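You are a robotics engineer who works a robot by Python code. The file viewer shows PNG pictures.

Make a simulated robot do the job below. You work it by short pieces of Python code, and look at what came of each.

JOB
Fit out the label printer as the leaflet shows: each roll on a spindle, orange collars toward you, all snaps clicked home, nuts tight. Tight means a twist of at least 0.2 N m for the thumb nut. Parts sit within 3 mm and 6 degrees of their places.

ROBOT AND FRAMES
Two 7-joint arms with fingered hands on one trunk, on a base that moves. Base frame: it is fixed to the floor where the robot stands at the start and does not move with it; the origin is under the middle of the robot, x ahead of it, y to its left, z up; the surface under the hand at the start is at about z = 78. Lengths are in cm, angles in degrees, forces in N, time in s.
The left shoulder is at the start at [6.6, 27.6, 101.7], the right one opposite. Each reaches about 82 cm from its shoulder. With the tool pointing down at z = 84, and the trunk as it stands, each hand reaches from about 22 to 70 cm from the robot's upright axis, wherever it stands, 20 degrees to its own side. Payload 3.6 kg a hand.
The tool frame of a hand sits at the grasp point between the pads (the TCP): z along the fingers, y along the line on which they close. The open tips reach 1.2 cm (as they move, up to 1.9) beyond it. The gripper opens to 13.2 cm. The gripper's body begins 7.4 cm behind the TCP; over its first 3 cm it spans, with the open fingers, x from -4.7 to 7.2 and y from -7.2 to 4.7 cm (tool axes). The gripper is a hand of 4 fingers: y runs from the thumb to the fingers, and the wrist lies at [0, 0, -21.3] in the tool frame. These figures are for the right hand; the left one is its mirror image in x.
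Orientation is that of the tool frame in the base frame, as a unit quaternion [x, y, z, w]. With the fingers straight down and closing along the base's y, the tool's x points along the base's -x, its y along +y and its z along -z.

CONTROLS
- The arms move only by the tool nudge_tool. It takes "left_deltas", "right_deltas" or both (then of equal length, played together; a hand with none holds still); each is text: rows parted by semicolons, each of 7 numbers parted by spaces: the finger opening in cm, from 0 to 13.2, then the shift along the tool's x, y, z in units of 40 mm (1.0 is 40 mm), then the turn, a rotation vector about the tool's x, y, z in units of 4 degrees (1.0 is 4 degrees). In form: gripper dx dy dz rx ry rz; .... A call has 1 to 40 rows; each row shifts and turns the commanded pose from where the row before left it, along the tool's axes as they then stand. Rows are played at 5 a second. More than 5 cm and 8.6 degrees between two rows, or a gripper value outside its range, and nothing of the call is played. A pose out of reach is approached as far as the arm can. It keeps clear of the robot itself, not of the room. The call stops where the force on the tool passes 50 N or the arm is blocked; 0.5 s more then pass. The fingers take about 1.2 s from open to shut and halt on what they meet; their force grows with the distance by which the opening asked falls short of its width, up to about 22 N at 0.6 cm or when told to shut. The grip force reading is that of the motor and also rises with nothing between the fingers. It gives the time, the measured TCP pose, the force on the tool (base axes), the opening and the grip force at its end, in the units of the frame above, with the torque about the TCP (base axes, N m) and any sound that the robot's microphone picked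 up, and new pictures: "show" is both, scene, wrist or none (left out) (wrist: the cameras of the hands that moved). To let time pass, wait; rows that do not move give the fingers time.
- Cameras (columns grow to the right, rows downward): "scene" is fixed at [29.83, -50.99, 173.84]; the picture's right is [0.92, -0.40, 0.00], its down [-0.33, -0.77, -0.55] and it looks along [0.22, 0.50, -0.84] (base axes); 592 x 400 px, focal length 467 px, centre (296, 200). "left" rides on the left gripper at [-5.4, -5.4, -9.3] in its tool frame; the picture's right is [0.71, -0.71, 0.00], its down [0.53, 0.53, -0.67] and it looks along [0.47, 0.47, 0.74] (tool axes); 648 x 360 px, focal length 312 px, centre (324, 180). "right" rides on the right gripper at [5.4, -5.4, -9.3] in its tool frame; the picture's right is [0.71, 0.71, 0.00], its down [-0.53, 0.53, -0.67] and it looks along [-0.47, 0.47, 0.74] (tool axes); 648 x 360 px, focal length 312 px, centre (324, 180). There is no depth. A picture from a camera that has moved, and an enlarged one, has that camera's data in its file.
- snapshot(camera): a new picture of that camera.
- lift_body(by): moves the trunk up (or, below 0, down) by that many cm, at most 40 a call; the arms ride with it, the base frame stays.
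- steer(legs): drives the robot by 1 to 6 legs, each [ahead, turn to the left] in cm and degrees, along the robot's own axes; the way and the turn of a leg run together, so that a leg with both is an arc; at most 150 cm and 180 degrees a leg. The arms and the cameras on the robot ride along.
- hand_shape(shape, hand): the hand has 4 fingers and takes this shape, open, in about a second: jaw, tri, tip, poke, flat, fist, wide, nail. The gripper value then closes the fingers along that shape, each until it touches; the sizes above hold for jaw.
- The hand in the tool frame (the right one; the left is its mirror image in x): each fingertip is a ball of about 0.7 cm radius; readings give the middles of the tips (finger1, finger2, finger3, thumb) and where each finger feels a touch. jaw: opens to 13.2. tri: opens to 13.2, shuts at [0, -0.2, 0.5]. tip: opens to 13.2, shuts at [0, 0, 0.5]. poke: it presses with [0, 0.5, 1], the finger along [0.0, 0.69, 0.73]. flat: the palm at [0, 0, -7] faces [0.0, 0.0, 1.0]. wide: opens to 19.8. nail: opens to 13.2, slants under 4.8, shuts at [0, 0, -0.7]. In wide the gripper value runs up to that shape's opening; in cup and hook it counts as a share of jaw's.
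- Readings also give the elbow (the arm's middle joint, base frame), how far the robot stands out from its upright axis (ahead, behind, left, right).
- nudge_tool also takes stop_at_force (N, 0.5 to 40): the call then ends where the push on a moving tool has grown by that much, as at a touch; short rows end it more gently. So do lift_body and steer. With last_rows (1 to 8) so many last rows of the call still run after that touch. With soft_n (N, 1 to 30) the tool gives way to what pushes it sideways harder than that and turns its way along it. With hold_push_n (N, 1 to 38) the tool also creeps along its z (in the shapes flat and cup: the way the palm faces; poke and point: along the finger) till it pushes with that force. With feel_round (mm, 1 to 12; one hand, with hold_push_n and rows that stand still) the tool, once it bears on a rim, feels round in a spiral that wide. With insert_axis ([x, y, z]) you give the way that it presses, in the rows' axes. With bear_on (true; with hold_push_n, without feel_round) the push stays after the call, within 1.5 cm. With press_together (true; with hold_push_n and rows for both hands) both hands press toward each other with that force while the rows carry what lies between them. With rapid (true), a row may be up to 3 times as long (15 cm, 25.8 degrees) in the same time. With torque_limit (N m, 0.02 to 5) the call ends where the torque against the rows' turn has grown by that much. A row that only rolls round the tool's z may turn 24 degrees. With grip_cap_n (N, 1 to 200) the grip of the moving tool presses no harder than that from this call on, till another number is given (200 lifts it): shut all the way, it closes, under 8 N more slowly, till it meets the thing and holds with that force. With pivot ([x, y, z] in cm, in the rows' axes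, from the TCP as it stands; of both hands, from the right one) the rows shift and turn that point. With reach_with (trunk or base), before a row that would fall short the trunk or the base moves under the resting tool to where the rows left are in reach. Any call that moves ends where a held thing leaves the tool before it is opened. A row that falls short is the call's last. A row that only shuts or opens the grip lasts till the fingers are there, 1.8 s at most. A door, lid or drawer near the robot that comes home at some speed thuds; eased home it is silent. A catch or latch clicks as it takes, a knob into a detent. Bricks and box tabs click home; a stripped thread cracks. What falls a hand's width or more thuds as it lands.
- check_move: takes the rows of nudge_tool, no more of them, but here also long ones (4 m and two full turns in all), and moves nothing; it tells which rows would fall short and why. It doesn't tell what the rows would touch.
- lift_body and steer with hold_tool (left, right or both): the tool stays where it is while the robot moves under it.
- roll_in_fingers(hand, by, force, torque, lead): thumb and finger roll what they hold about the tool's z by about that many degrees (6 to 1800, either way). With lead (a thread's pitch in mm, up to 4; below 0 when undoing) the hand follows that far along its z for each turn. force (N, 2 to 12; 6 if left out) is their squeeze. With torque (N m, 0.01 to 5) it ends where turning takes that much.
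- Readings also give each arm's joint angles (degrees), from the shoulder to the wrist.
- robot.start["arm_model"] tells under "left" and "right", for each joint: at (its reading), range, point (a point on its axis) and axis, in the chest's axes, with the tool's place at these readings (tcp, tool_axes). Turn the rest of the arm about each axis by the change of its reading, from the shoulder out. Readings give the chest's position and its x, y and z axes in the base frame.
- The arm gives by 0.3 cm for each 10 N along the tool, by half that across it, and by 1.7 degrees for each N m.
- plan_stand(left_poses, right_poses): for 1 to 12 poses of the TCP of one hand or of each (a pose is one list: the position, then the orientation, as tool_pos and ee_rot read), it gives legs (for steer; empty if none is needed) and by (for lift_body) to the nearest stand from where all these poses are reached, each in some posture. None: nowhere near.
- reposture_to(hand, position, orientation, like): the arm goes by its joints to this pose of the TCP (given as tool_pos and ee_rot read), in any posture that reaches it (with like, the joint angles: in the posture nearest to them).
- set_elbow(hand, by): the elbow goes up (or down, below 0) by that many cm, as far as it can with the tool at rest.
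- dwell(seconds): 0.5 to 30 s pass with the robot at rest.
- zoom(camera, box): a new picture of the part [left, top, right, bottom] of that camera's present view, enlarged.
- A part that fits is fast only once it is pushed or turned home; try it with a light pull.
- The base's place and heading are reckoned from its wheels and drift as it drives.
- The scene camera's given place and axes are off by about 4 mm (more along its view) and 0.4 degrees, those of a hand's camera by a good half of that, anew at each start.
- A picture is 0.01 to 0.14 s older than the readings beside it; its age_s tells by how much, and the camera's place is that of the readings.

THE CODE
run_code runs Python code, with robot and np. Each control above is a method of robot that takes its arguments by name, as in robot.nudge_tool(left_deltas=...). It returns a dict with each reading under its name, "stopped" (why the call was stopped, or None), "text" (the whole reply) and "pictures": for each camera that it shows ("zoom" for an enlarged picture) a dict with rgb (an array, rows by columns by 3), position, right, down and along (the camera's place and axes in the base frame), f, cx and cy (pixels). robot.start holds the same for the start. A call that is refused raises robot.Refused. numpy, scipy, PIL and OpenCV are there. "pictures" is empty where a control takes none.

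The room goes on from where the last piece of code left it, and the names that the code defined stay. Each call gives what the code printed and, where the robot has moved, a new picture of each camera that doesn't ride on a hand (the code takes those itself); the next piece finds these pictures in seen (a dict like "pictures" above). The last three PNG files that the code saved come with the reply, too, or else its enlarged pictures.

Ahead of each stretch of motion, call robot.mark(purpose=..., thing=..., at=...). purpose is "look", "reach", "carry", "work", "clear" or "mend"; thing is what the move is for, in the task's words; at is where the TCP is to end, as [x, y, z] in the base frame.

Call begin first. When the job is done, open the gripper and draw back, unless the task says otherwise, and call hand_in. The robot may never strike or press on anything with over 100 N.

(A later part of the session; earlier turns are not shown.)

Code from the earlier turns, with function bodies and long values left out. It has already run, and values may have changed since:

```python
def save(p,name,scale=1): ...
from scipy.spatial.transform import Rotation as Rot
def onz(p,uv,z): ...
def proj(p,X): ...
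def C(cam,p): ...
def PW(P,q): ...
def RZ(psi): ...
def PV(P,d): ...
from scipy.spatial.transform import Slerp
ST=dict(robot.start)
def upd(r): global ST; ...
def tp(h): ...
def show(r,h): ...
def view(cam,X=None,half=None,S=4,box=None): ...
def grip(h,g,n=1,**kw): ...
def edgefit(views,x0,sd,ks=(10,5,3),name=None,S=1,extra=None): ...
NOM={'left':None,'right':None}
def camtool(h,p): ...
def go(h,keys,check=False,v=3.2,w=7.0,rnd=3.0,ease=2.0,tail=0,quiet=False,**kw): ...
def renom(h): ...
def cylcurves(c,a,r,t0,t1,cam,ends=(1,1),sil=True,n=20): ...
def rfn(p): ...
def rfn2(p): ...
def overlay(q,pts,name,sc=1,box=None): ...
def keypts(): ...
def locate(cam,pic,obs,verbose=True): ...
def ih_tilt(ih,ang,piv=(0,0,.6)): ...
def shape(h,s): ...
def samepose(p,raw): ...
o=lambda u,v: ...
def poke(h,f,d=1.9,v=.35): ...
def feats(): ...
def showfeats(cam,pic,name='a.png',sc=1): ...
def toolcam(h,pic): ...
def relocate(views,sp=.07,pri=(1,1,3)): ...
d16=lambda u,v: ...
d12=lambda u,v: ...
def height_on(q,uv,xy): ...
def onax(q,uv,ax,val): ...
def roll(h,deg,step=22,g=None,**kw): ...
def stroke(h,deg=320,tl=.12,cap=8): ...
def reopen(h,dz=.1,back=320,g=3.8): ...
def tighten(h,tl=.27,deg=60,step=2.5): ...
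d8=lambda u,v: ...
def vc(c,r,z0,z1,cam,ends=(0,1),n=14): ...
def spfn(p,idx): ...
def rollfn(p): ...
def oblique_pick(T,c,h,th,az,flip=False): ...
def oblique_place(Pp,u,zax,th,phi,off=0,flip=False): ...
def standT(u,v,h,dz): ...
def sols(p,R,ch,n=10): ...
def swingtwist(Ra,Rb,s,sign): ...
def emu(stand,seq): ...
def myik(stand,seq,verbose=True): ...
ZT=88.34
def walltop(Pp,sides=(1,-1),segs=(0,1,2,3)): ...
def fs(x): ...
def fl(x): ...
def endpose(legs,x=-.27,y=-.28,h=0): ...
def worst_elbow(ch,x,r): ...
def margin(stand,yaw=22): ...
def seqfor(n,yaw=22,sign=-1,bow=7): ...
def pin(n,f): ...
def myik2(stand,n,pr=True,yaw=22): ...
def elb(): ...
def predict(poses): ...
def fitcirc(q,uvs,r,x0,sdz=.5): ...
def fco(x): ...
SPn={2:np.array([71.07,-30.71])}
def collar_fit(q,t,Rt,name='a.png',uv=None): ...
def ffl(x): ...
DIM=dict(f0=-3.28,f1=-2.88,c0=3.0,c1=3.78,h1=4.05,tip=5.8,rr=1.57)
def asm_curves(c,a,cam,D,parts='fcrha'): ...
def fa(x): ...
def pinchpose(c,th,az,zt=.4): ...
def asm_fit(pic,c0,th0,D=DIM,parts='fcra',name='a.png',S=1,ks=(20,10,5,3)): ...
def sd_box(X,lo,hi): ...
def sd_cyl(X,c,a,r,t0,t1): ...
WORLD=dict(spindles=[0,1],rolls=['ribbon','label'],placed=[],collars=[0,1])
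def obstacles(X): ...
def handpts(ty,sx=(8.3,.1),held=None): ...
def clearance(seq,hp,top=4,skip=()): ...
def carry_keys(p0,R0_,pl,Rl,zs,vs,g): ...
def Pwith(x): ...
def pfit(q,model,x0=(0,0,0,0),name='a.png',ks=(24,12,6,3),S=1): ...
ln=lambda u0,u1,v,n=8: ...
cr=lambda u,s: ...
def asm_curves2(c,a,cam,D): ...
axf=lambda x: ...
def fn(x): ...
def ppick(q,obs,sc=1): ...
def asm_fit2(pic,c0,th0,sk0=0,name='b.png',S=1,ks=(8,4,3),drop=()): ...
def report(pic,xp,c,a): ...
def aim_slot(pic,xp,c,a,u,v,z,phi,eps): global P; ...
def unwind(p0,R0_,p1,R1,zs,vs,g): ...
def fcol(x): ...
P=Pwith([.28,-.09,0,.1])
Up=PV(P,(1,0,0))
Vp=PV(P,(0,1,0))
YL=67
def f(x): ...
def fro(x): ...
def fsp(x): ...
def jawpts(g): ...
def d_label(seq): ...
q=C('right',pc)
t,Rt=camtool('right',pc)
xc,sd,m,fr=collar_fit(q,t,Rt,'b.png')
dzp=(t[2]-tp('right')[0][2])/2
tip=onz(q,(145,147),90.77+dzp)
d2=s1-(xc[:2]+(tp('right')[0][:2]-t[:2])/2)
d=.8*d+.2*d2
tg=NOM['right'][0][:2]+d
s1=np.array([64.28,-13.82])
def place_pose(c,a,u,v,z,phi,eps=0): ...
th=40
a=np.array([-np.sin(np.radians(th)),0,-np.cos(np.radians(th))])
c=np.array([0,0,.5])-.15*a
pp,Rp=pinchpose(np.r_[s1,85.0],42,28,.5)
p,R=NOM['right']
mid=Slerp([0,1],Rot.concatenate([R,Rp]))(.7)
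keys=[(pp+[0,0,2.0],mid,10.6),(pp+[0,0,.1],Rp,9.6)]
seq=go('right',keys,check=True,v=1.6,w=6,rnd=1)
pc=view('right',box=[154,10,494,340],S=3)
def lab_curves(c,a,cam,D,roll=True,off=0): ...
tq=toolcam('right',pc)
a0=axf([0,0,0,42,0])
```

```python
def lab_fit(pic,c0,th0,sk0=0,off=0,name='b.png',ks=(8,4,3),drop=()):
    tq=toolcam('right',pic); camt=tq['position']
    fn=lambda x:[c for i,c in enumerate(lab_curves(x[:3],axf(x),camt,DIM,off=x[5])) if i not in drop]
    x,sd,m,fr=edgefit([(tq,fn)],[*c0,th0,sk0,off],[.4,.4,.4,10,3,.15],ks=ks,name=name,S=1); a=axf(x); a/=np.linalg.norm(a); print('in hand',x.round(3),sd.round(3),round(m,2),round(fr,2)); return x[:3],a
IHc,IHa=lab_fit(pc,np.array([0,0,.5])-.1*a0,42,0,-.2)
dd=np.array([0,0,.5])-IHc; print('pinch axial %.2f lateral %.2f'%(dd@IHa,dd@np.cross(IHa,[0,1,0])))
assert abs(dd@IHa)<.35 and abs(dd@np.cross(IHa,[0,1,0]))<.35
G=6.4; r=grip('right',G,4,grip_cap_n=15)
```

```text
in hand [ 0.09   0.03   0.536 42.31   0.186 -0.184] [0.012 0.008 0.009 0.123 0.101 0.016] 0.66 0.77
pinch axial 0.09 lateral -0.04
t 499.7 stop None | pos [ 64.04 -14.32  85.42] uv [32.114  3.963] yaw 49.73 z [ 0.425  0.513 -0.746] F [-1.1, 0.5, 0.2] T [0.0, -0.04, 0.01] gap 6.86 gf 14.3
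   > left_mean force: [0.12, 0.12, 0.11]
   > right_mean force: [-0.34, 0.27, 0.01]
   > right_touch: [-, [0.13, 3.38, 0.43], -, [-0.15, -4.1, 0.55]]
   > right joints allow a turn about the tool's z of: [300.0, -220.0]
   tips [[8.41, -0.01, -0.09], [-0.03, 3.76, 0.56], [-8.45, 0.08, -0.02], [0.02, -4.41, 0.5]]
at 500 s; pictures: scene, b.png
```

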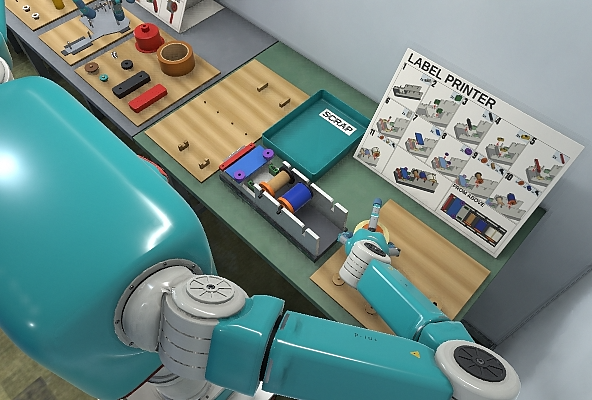

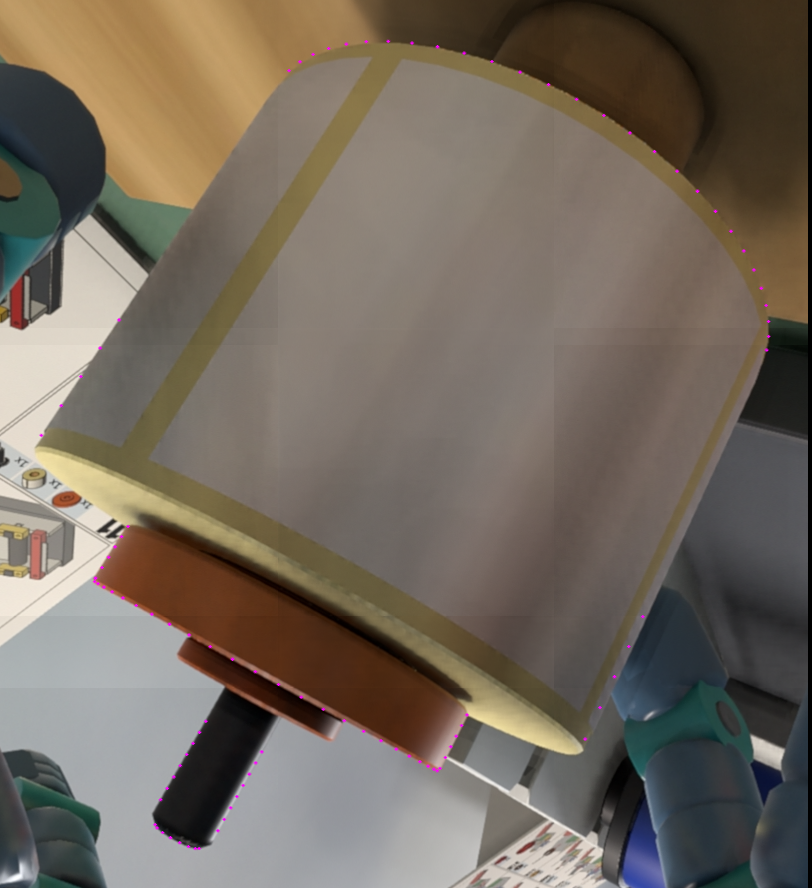

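```python
pc=view('right',box=[124,10,494,340],S=3); save(pc,'a.png')
c_,a_=lab_fit(pc,IHc+[0,-.3,0],42.3,-2,-.18,ks=(16,8,4,3))
```

```text
in hand [ 0.119 -0.224  0.476 40.683 -1.448 -0.171] [0.013 0.009 0.009 0.135 0.086 0.017] 0.67 0.72
at 500 s; pictures: a.png, b.png
```

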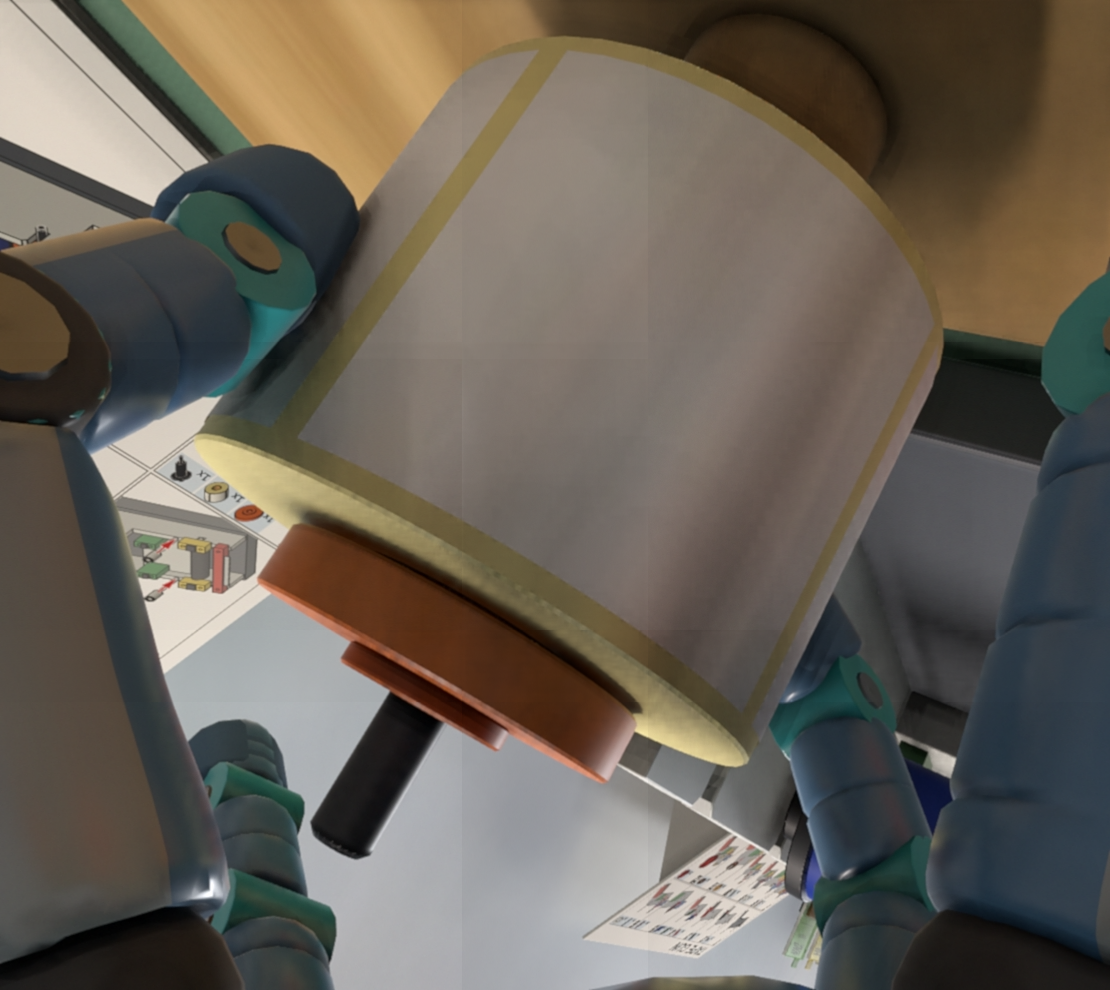

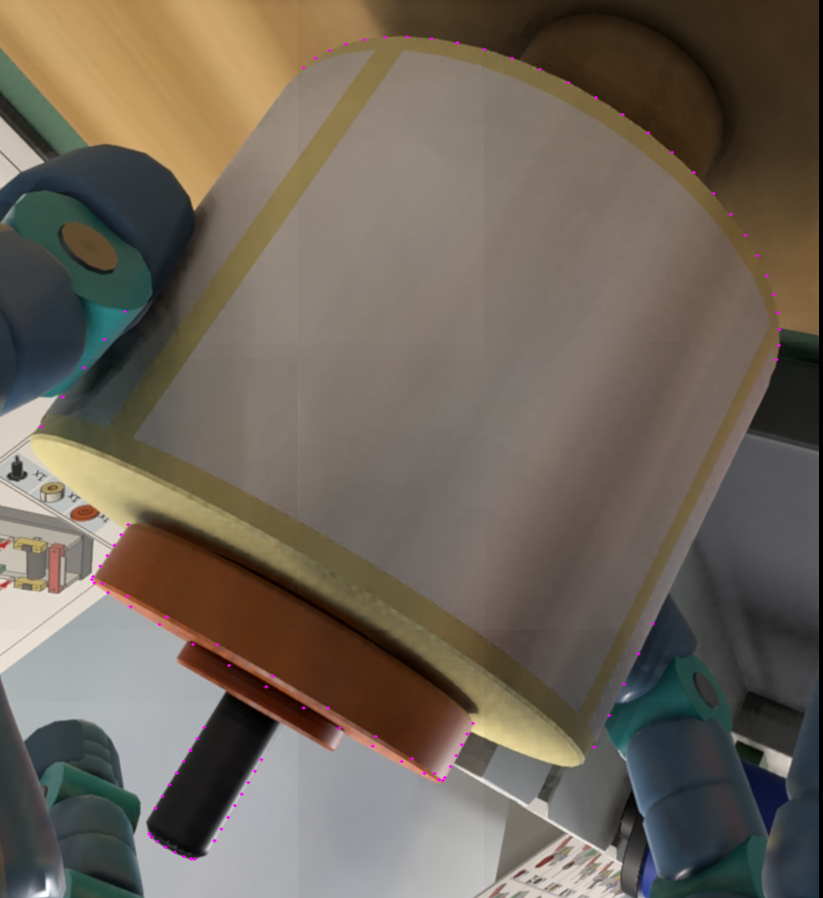

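```python
renom('right'); p,R=NOM['right']; yy=R.apply([0,1,0])
robot.mark(purpose='carry',thing='spindle with label roll',at=place_pose(c_,a_,P['s3'],0,86.0,26,4)[0].tolist())
go('right',[(p+.2*yy+[0,0,.4],R,G),(p+.2*yy+[0,0,3.0],R,G)],v=.55,ease=1,rnd=0,stop_at_force=8,tail=2); print(ST['right_touch'],ST['right_fingertips'])
pc=view('right',box=[124,10,494,340],S=3)
IHc,IHa=lab_fit(pc,c_+[.13,0,.15],41,-1.5,0,ks=(16,8,4,3))
```

```text
t 501.7 stop None | pos [ 63.92 -14.11  88.4 ] uv [31.875  3.926] yaw 49.73 z [ 0.425  0.513 -0.746] F [0.2, 0.5, -1.9] T [0.02, 0.0, -0.01] gap 6.82 gf 14.9
   > left_mean force: [0.42, 0.25, -0.26]
   > right_mean force: [0.0, 0.16, -2.19]
   > right_touch: [-, [0.11, 3.38, 0.36], -, [-0.06, -4.04, 0.54]]
   > right joints allow a turn about the tool's z of: [300.0, -210.0]
   err [ 0.068 -0.015 -0.041] [-0.048  0.005  0.024] rows 9 q [61.4, 78.3, -91.2, 128.3, 22.2, -37.1, -17.9]
[None, [0.11, 3.38, 0.36], None, [-0.06, -4.04, 0.54]] [[7.73, 0.07, 0.38], [0.0, 3.68, 0.48], [-8.45, 0.08, -0.02], [0.02, -4.41, 0.5]]
in hand [ 0.194 -0.234  0.593 40.609 -1.746 -0.068] [0.011 0.008 0.008 0.104 0.09  0.015] 0.32 0.73
at 502 s; pictures: scene, b.png
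```

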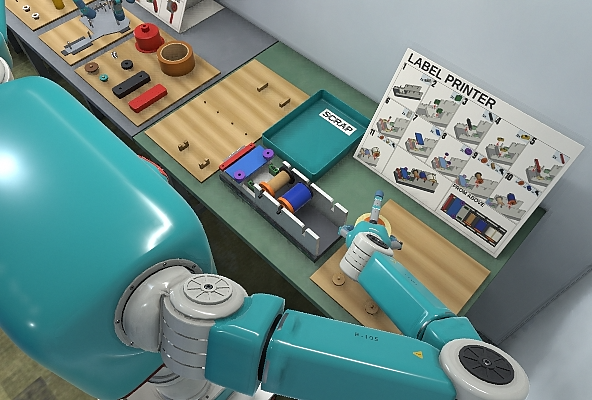

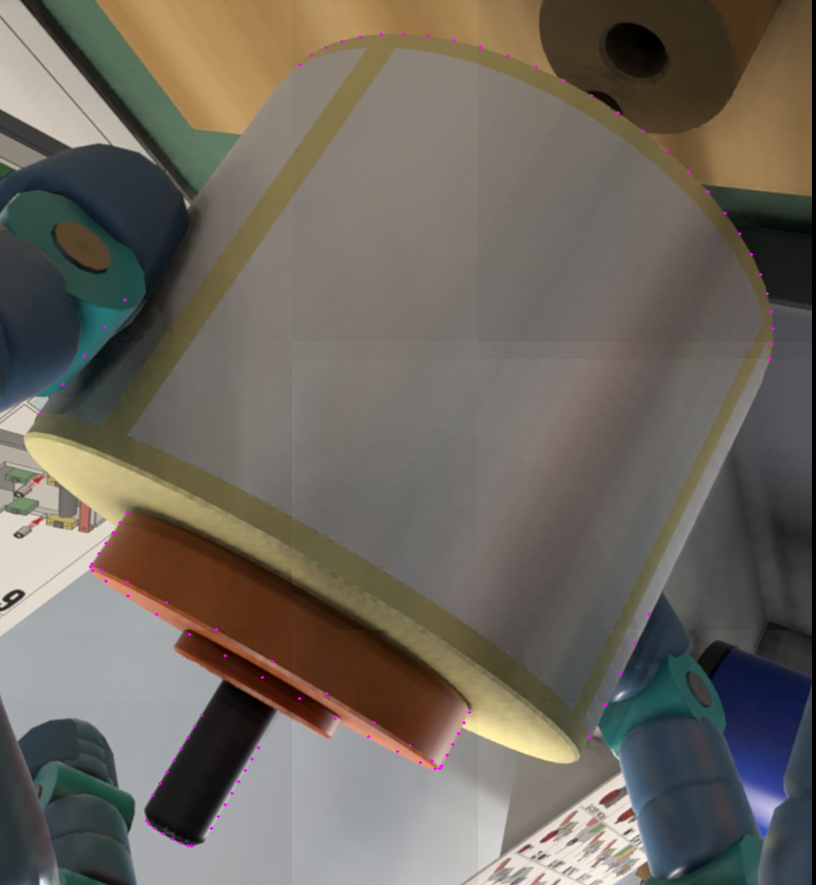

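```python
r=upd(robot.lift_body(by=8)); show(r,'right'); renom('right'); renom('left'); print(ST['right_joint angles'],elb(),ST['chest position'])
p,R=NOM['right']; PHI=26
ph,Rh=place_pose(IHc,IHa,P['s3'],-.9,92.6,PHI,6)
keys=carry_keys(p,R,ph,Rh,[p[2],98,98.3,97.8,96.6],[0,1.5,2,1.5,0],G)[1:]+[(ph,Rh,G)]
print(swingtwist(R,Rh,1,-1)[1]); seq=go('right',keys,check=True,v=2.2,w=7,rnd=2.2); clearance(seq,handpts(4.1,(7.7,.35),(IHc,IHa,3.77)),6); predict([k[:2] for k in keys]+[place_pose(IHc,IHa,P['s3'],0,86,PHI,6)])
```

```text
t 503.3 stop None | pos [ 63.89 -14.12  96.35] uv [31.873  3.894] yaw 49.70 z [ 0.424  0.51  -0.748] F [0.3, -0.6, -1.9] T [0.01, -0.01, 0.02] gap 6.82 gf 14.6
   > right_touch: [-, [0.05, 3.4, 0.43], -, [-0.09, -4.11, 0.44]]
[46.7, 76.7, -73.8, 127.6, 29.6, -40.7, -30.4] [ 62.2 -23.  123.4] [13.7, -6.13, 126.72]
-141.1190515169976
24 rows: every row is in reach
  clearances [((0.81, 23), ('wall-1', 'held')), ((1.09, 22), ('wall-1', '-x')), ((2.56, 23), ('wall+1', 'held')), ((2.87, 23), ('wall-1', '+y')), ((3.26, 23), ('placed ribbon', 'held')), ((3.53, 23), ('placed ribbon', '-x'))]
    [ 56.  74. -82. 130.  23. -45. -55.] e 0.01 elbow [ 60.8 -20.3 124.7] worst 60.9
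    [ 63.  70. -91. 133.  15. -50. -79.] e 0.00 elbow [ 59.1 -17.7 125.4] worst 59.8
    [  69.   64. -102.  136.    6.  -58. -103.] e 0.00 elbow [ 56.6 -14.7 125.7] worst 58.4
    [  75.   55. -113.  138.   -2.  -69. -125.] e 0.00 elbow [ 52.4 -11.2 125.3] worst 56.6
    [  70.   52. -114.  132.   -8.  -68. -124.] e 0.00 elbow [ 51.9 -11.3 122.4] worst 56.1
    [  63.   46. -115.  120.  -14.  -64. -121.] e 0.01 elbow [ 50.6 -11.8 118. ] worst 54.5
at 503 s; pictures: scene
```

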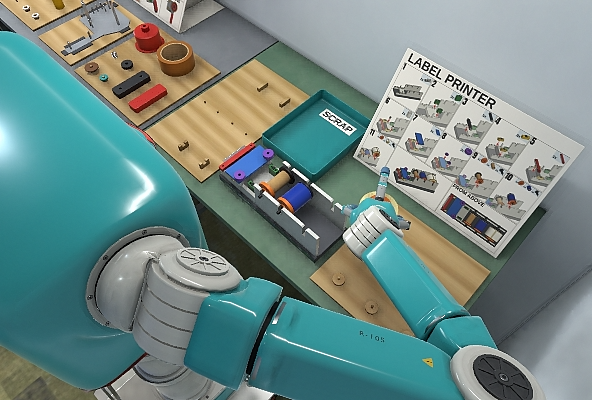

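```python
go('right',keys,v=2.2,w=7,rnd=2.2); print('elbow',elb(),ST['right_fingertips'],ST['right_touch'])
pc=view('right',box=[104,0,524,350],S=3); q=C('right',pc)
IHc,IHa=lab_fit(pc,IHc,40,-1.5,-.05,ks=(16,8,4,3))
pts=np.vstack(walltop(P)); overlay(q,pts[((pts-q['position'])@q['along'])>1],'a.png',1.2)
```

```text
t 508.5 stop None | pos [55.28 -6.23 92.78] uv [21.432 -1.337] yaw 176.29 z [ 0.546  0.532 -0.647] F [-0.1, -0.2, -2.6] T [-0.01, 0.0, -0.01] gap 6.8 gf 14.7
   > right_touch: [-, [0.08, 3.39, 0.45], -, [-0.14, -3.97, 0.56]]
   > right joints allow a turn about the tool's z of: [330.0, -90.0]
   err [-0.007  0.098  0.008] [ 0.355 -0.113 -0.532] rows 24 q [69.7, 51.3, -114.1, 132.3, -7.6, -69.0, -123.5]
elbow [ 51.3 -11.1 122.8] [[7.73, 0.07, 0.38], [0.04, 3.74, 0.51], [-8.45, 0.08, -0.02], [0.02, -4.41, 0.5]] [None, [0.08, 3.39, 0.45], None, [-0.14, -3.97, 0.56]]
in hand [ 0.143 -0.222  0.605 40.146 -1.393 -0.1  ] [0.013 0.008 0.011 0.146 0.074 0.017] 0.4 0.83
at 508 s; pictures: scene, b.png, a.png
```

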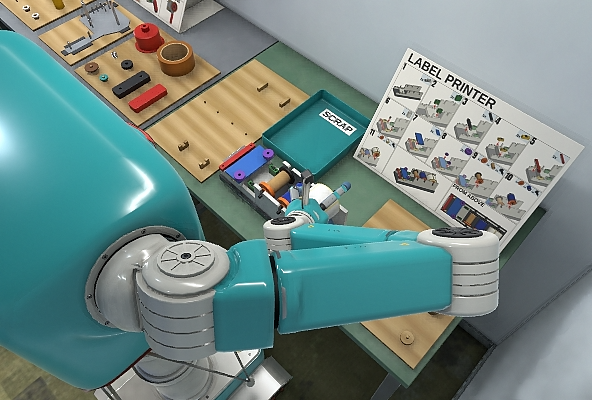

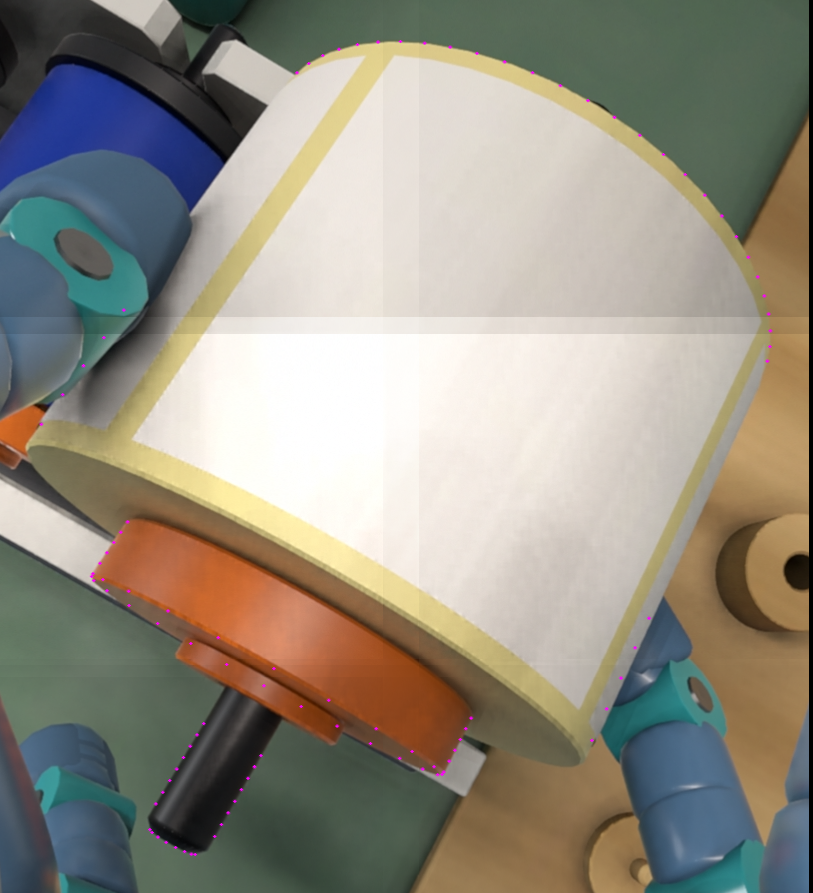

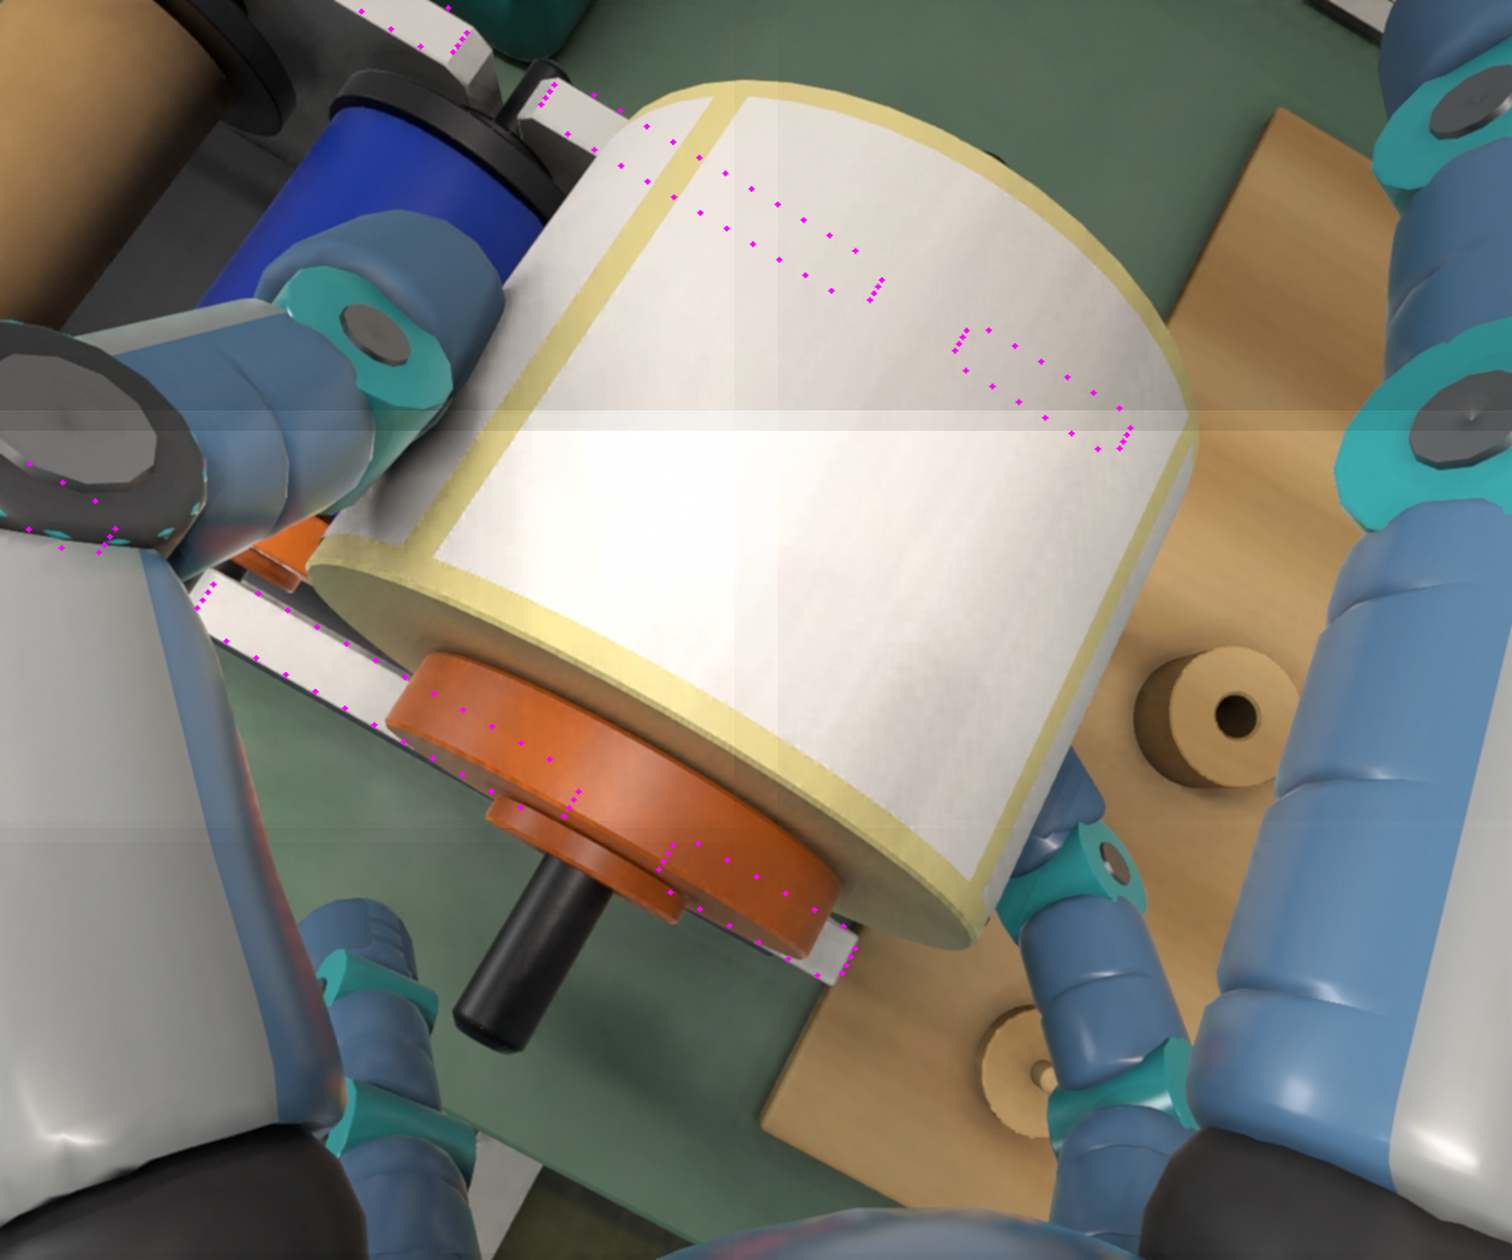

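```python
model4=[ln(11.4,13,4.16,5),ln(12.4,13,4.94,3),ln(14.7,15.7,4.16,4),ln(14.7,15.7,4.94,4),ln(14.7,17.6,-4.16,8),ln(14.7,17.4,-4.94,8),ln(24.2,24.95,-4.94,4),cr(25,-1),cr(14.6,1),cr(13.06,1)]
xp=pfit(q,model4,(0,0,0,0),ks=(8,5,3),S=1.2)
def lab_curves2(c,a,cam,D,off=0,far=True):
    cs=cylcurves(c,a,D['rc'],D['c0'],D['c1'],cam,(0,0),n=6)
    k=cylcurves(c,a,D['rc']-.02,D['c0'],D['c0']+.02,cam,(1,0),sil=False,n=12)[0]; cs.append(k[2:-2])
    cs+=cylcurves(c,a,D['rh'],D['c1']+.1,D['h1'],cam,(0,0),n=3)
    cs+=cylcurves(c,a,D['ra'],4.4,5.55,cam,(0,0),n=8)+cylcurves(c,a,.3,4.4,D['tip'],cam,(0,1),sil=False,n=4)
    cs+=cylcurves(c,a,3.77,-2.65+off,2.85+off,cam,(1,0),sil=False,n=14)
    return cs
def lab_fit2(pic,c0,th0,sk0=0,off=0,name='b.png',ks=(6,4,3),drop=()):
    tq=toolcam('right',pic); camt=tq['position']
    def fn(x):
        cs=lab_curves2(x[:3],axf(x),camt,DIM,off=x[5]); cs[-1]=cs[-1]+[0,x[6],0]+x[7]*np.cross(axf(x),[0,1,0]); return [c for i,c in enumerate(cs) if i not in drop]
    x,sd,m,fr=edgefit([(tq,fn)],[*c0,th0,sk0,off,0,0],[.4,.4,.4,10,3,.1,.04,.04],ks=ks,name=name,S=1.2); a=axf(x); a/=np.linalg.norm(a); print('in hand',x.round(3),sd.round(3),round(m,2),round(fr,2))
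    print('far tip predicted at',proj(tq,cylcurves(x[:3],a,.39,-5.66,-5,camt,(1,0),sil=False,n=2)[0]).round(0)*1.2); return x[:3],a
IHc,IHa=lab_fit2(pc,IHc,40.1,-1.4,-.1)
report(pc,xp,IHc,IHa); print(camtool('right',pc)[0],NOM['right'][0],tp('right')[0])
```

```text
printer du,dv,dz,dyaw [-0.015 -0.037 -0.057  0.005] [0.006 0.005 0.013 0.048] 0.37 0.9
in hand [ 0.171 -0.262  0.593 40.595 -0.863 -0.182  0.08  -0.11 ] [0.023 0.014 0.016 0.194 0.129 0.033 0.025 0.053] 0.25 0.97
far tip predicted at [[1011.6  187.2]
 [1005.6  164.4]
 [ 980.4  148.8]
 [ 957.6  153.6]]
centre [21.14 -0.94 92.66] near wall pt [21.17 -5.47 93.08] far wall pt [21.11  3.59 92.23] hub faces v -4.87 2.99
[55.129 -6.341 92.762] [55.207 -6.325 92.768] [55.28 -6.23 92.78]
at 508 s; pictures: a.png, b.png
```

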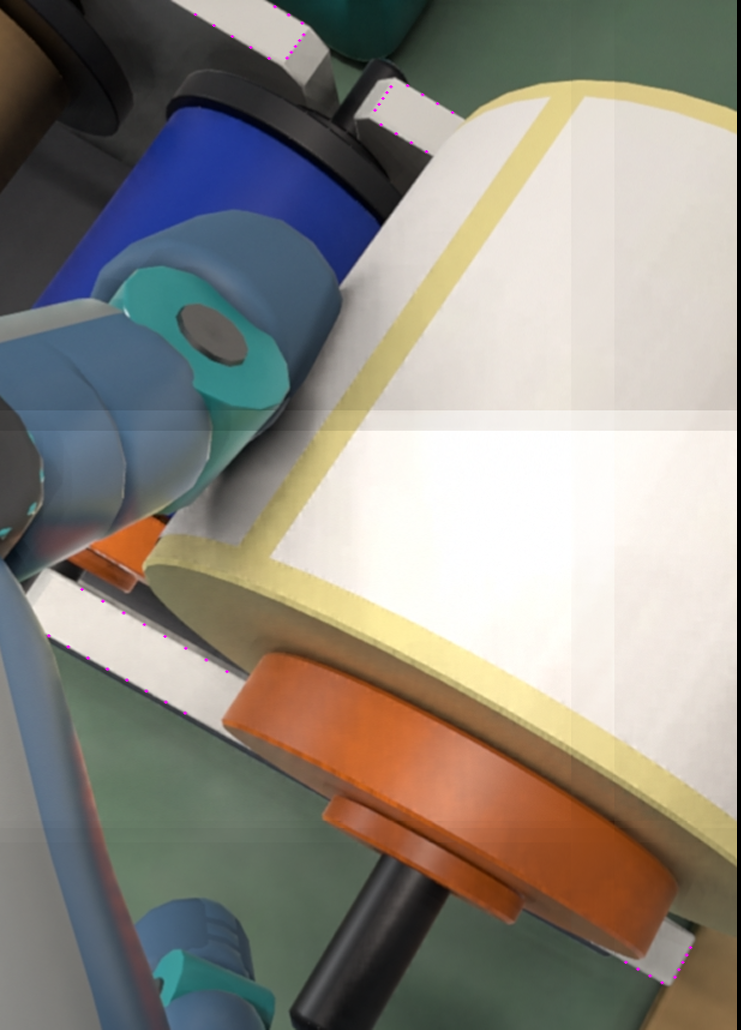

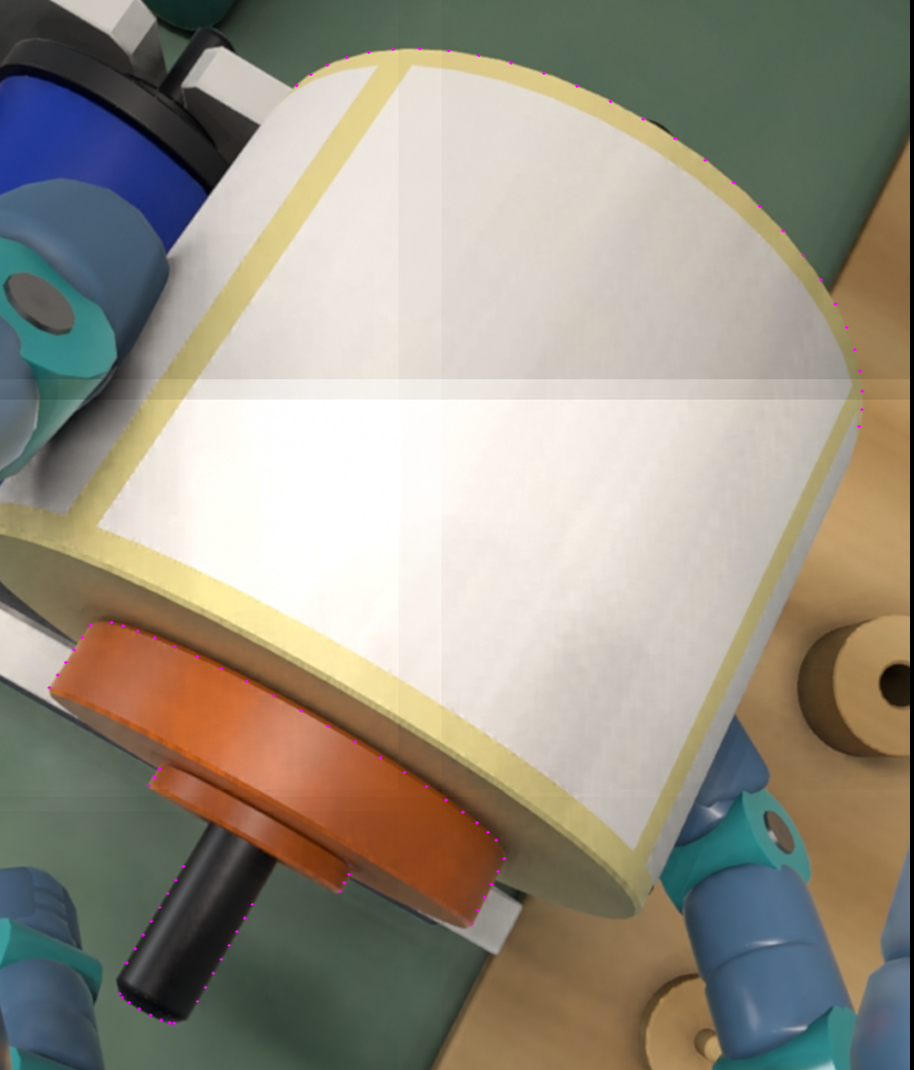

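```python
k1=aim_slot(pc,xp,IHc,IHa,P['s3'],0.0,92.0,PHI,3.5); k2=aim_slot(pc,xp,IHc,IHa,P['s3'],0.02,89.9,PHI,3.5)
def handpts_l(sx,ty=(3.74,4.41),held=None):
    a=handpts(ty[0],sx,held); b=handpts(ty[1],sx,held); m=np.array([n=='thumb' for n in a[2]]); X=a[0].copy(); X[m]=b[0][m]; return X,a[1],a[2]
for z in(89.9,88,86.5,85.9): clearance([place_pose(IHc,IHa,P['s3'],.02,z,PHI,3.5)],handpts_l((8.45,0),held=(IHc,IHa,3.77)),5)
go('right',[(*k1,G),(*k2,G)],v=1.0,w=2.5,rnd=.5); print(ST['right_fingertips'],ST['right_touch'])
pc=view('right',box=[104,0,524,350],S=3); q=C('right',pc)
IHc,IHa=lab_fit2(pc,IHc,40.6,-.9,-.18)
pts=np.vstack([c+[0,0,xp[2]] for c in walltop(Pwith(xp))]); overlay(q,pts[((pts-q['position'])@q['along'])>1],'a.png',1.2)
```

```text
clearances [((0.4, 0), ('wall-1', 'held')), ((0.71, 0), ('wall-1', '-x')), ((0.96, 0), ('wall+1', 'held')), ((1.86, 0), ('placed ribbon', 'held')), ((2.03, 0), ('wall-1', '+y'))]
  clearances [((0.4, 0), ('wall-1', 'held')), ((0.71, 0), ('wall-1', '-x')), ((0.85, 0), ('wall+1', 'held')), ((1.43, 0), ('placed ribbon', 'held')), ((1.61, 0), ('wall-1', '+y'))]
  clearances [((0.4, 0), ('wall-1', 'held')), ((0.54, 0), ('base', '-x')), ((0.71, 0), ('wall-1', '-x')), ((0.74, 0), ('wall+1', 'held')), ((1.01, 0), ('placed ribbon', 'thumb'))]
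  clearances [((0.14, 0), ('base', '-x')), ((0.4, 0), ('wall-1', 'held')), ((0.71, 0), ('wall-1', '-x')), ((0.72, 0), ('wall+1', 'held')), ((0.76, 0), ('placed ribbon', 'thumb'))]
t 509.9 stop None | pos [56.24 -5.94 89.99] uv [21.503 -0.337] yaw 175.55 z [ 0.572  0.532 -0.624] F [0.3, -0.3, -2.6] T [0.01, 0.04, -0.04] gap 6.8 gf 14.4
   > right_touch: [-, [0.08, 3.4, 0.48], -, [-0.09, -4.02, 0.54]]
   > right joints allow a turn about the tool's z of: [330.0, -80.0]
   err [0.086 0.027 0.061] [ 0.08  -0.127 -0.156] rows 6 q [66.0, 48.7, -114.6, 126.4, -12.3, -68.6, -122.2]
[[7.73, 0.07, 0.38], [0.04, 3.74, 0.51], [-8.45, 0.08, -0.02], [0.02, -4.41, 0.5]] [None, [0.08, 3.4, 0.48], None, [-0.09, -4.02, 0.54]]
in hand [ 0.206 -0.289  0.57  40.763 -0.677 -0.228  0.129 -0.201] [0.026 0.016 0.018 0.21  0.142 0.039 0.029 0.062] 0.32 0.92
far tip predicted at [[1012.8  182.4]
 [1006.8  159.6]
 [ 981.6  144. ]
 [ 958.8  150. ]]
at 510 s; pictures: scene, b.png, a.png
```

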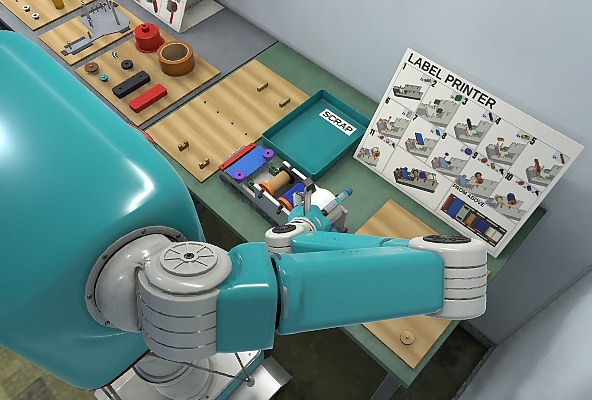

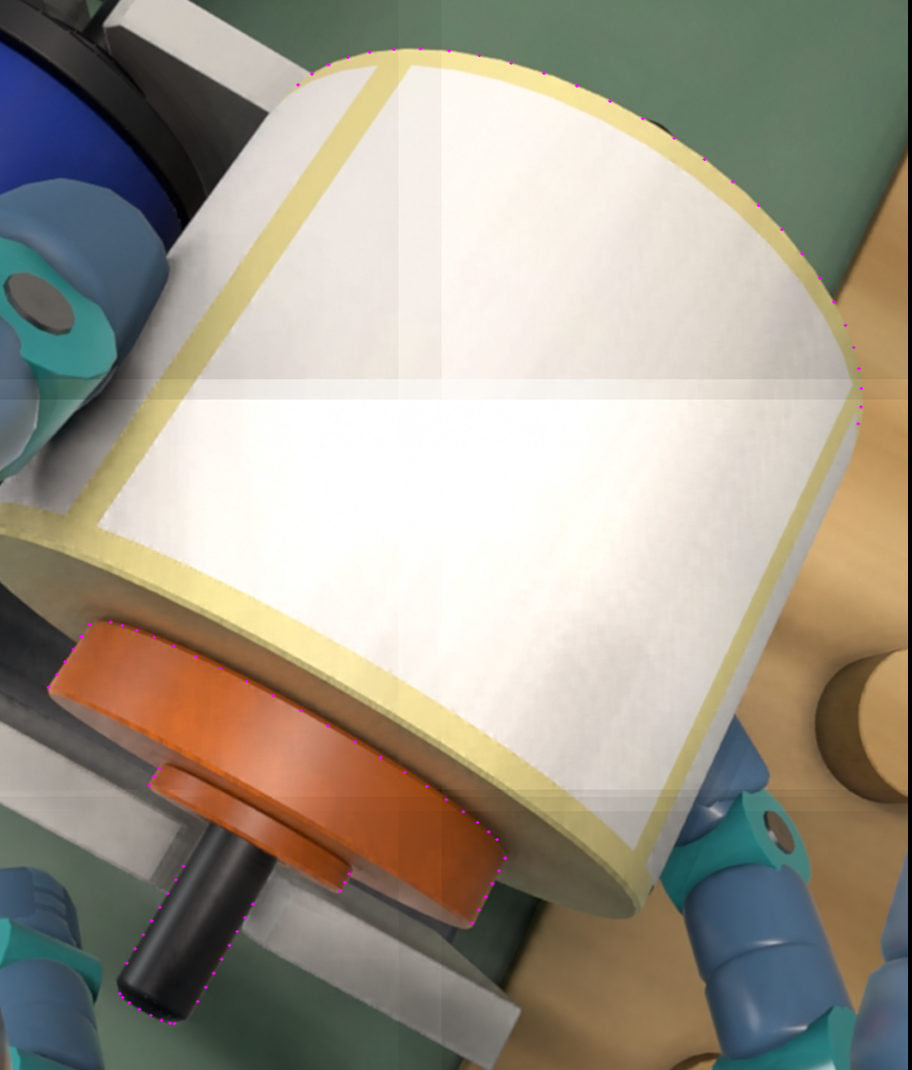

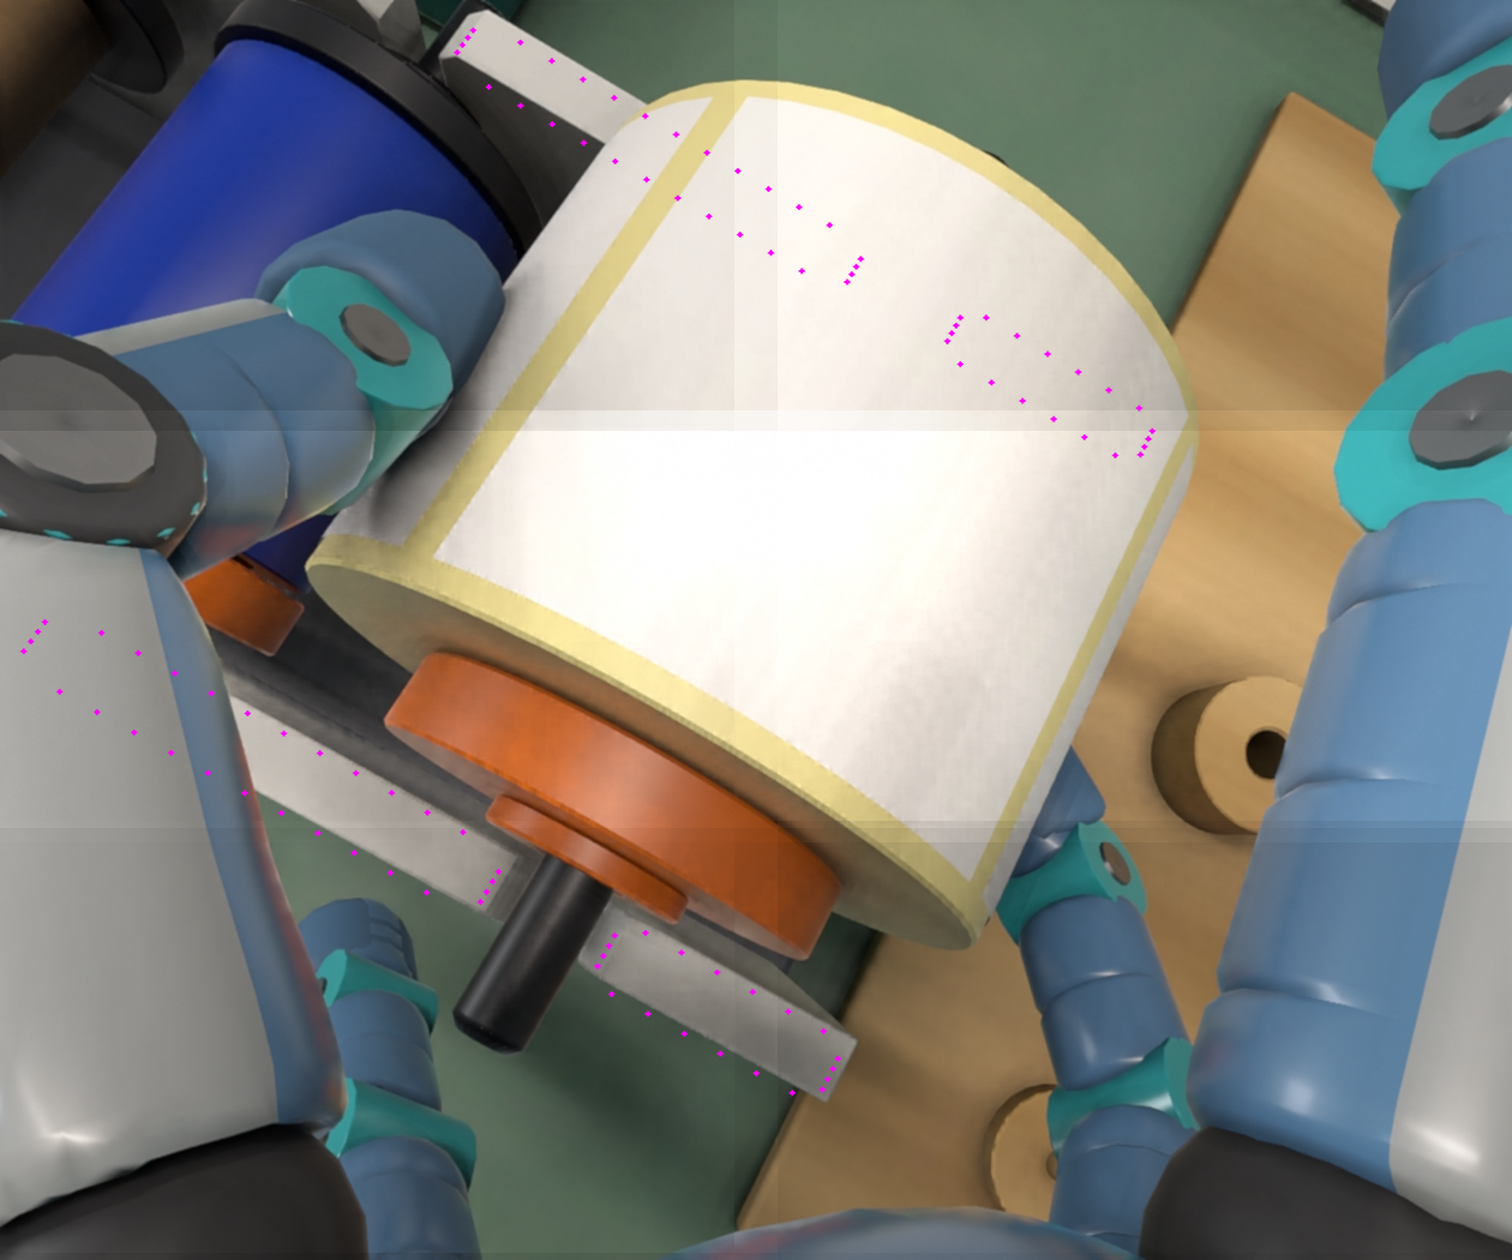

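```python
x0=ppick(q,[((25,-4.16,ZT),(856,1041)),((25,-4.94,ZT),(827,1101)),((20.45,-4.16,ZT),(517,858)),((20.45,-4.94,ZT),(486,911)),((14.6,4.94,ZT),(487,10)),((14.6,4.16,ZT),(457,53))],1.2)
model4=[ln(14.7,16.6,4.16,6),ln(14.7,16.6,4.94,6),ln(17.4,20.3,-4.16,8),ln(17.8,20.3,-4.94,8),ln(22.2,24.95,-4.94,8),ln(22.8,24.95,-4.16,6),cr(25,-1),cr(20.45,-1),cr(14.6,1)]
xp=pfit(q,model4,x0,ks=(6,4,3),S=1.2)
IHc,IHa=(np.array([.18,-.27,.585]),axf([0,0,0,40.65,-.8])); IHa/=np.linalg.norm(IHa)
cen=report(pc,xp,IHc,IHa); print(camtool('right',pc)[0],NOM['right'][0],tp('right')[0])
```

```text
picked [0.067 0.054 0.067 0.103] [ 0.8 -0.6  0.   0.4  0.1 -2.4 -2.   0.9  0.6 -0.1 -0.3  0.6]
printer du,dv,dz,dyaw [0.056 0.043 0.076 0.157] [0.008 0.008 0.012 0.062] 0.51 0.89
centre [21.24  0.03 89.92] near wall pt [21.22 -4.51 90.17] far wall pt [21.26  4.57 89.66] hub faces v -3.91 3.98
[56.18  -6.122 90.122] [56.15  -6.05  90.013] [56.24 -5.94 89.99]
at 510 s; pictures: a.png
```

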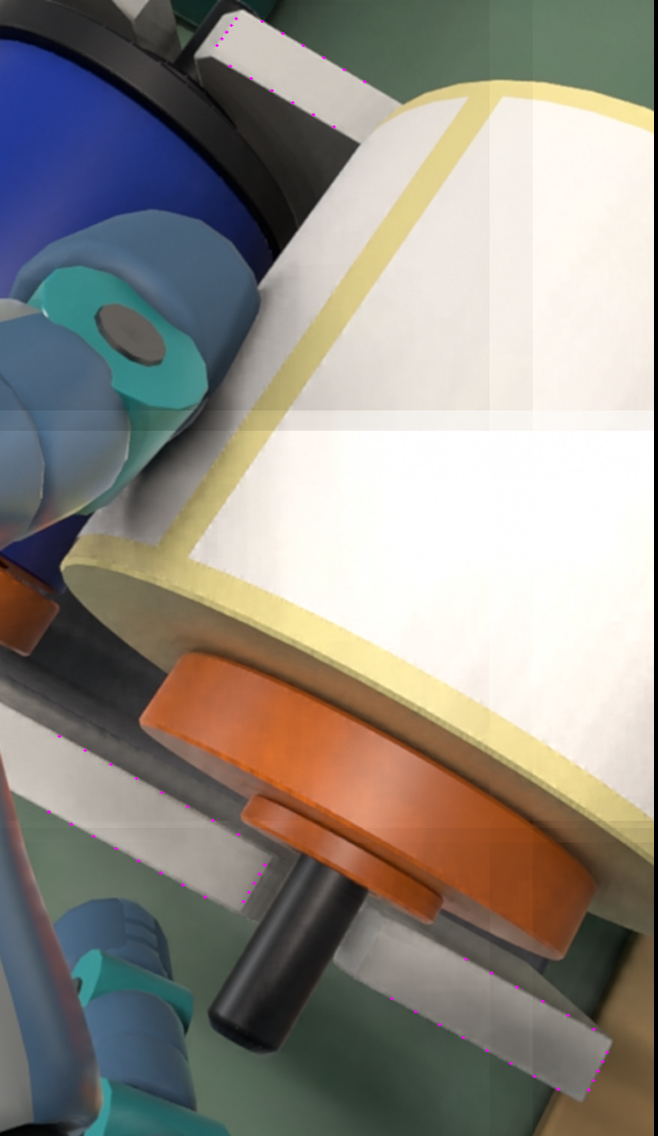

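```python
p,R=NOM['right']; d=-.02*Up-.02*Vp
r=go('right',[(p+d+[0,0,-.5],R,G),(p+d+[0,0,-4.02],R,G)],v=.5,ease=1,rnd=0,stop_at_force=3.5); print(ST['right_fingertips'])
pc=view('right',box=[104,0,524,350],S=3); q=C('right',pc)
c_,a_=lab_fit2(pc,IHc,41,-.8,-.18,ks=(12,6,4,3),drop=(5,6,7)); report(pc,xp,c_,a_); save(pc,'a.png')
```

```text
t 512.2 stop None | pos [56.17 -5.93 86.13] uv [21.469 -0.398] yaw 175.37 z [ 0.572  0.533 -0.623] F [-0.4, 0.2, -1.3] T [0.01, 0.03, -0.01] gap 6.8 gf 15.0
   > right_touch: [-, [0.08, 3.43, 0.51], -, [-0.14, -4.0, 0.47]]
   > right joints allow a turn about the tool's z of: [330.0, -80.0]
   err [0.039 0.027 0.1  ] [ 0.157 -0.068 -0.123] rows 10 q [61.5, 45.3, -115.3, 119.2, -16.5, -66.5, -120.2]
[[7.73, 0.07, 0.38], [0.04, 3.74, 0.51], [-8.45, 0.08, -0.02], [0.02, -4.41, 0.5]]
in hand [ 0.114 -0.252  0.514 40.154 -1.194 -0.155  0.018 -0.003] [0.017 0.011 0.012 0.236 0.142 0.024 0.018 0.033] 0.17 0.98
far tip predicted at [[1008.   196.8]
 [1002.   172.8]
 [ 978.   157.2]
 [ 955.2  163.2]]
centre [21.22 -0.08 85.85] near wall pt [21.19 -4.62 86.14] far wall pt [21.25  4.46 85.55] hub faces v -4.02 3.86
at 512 s; pictures: scene, b.png, a.png
```

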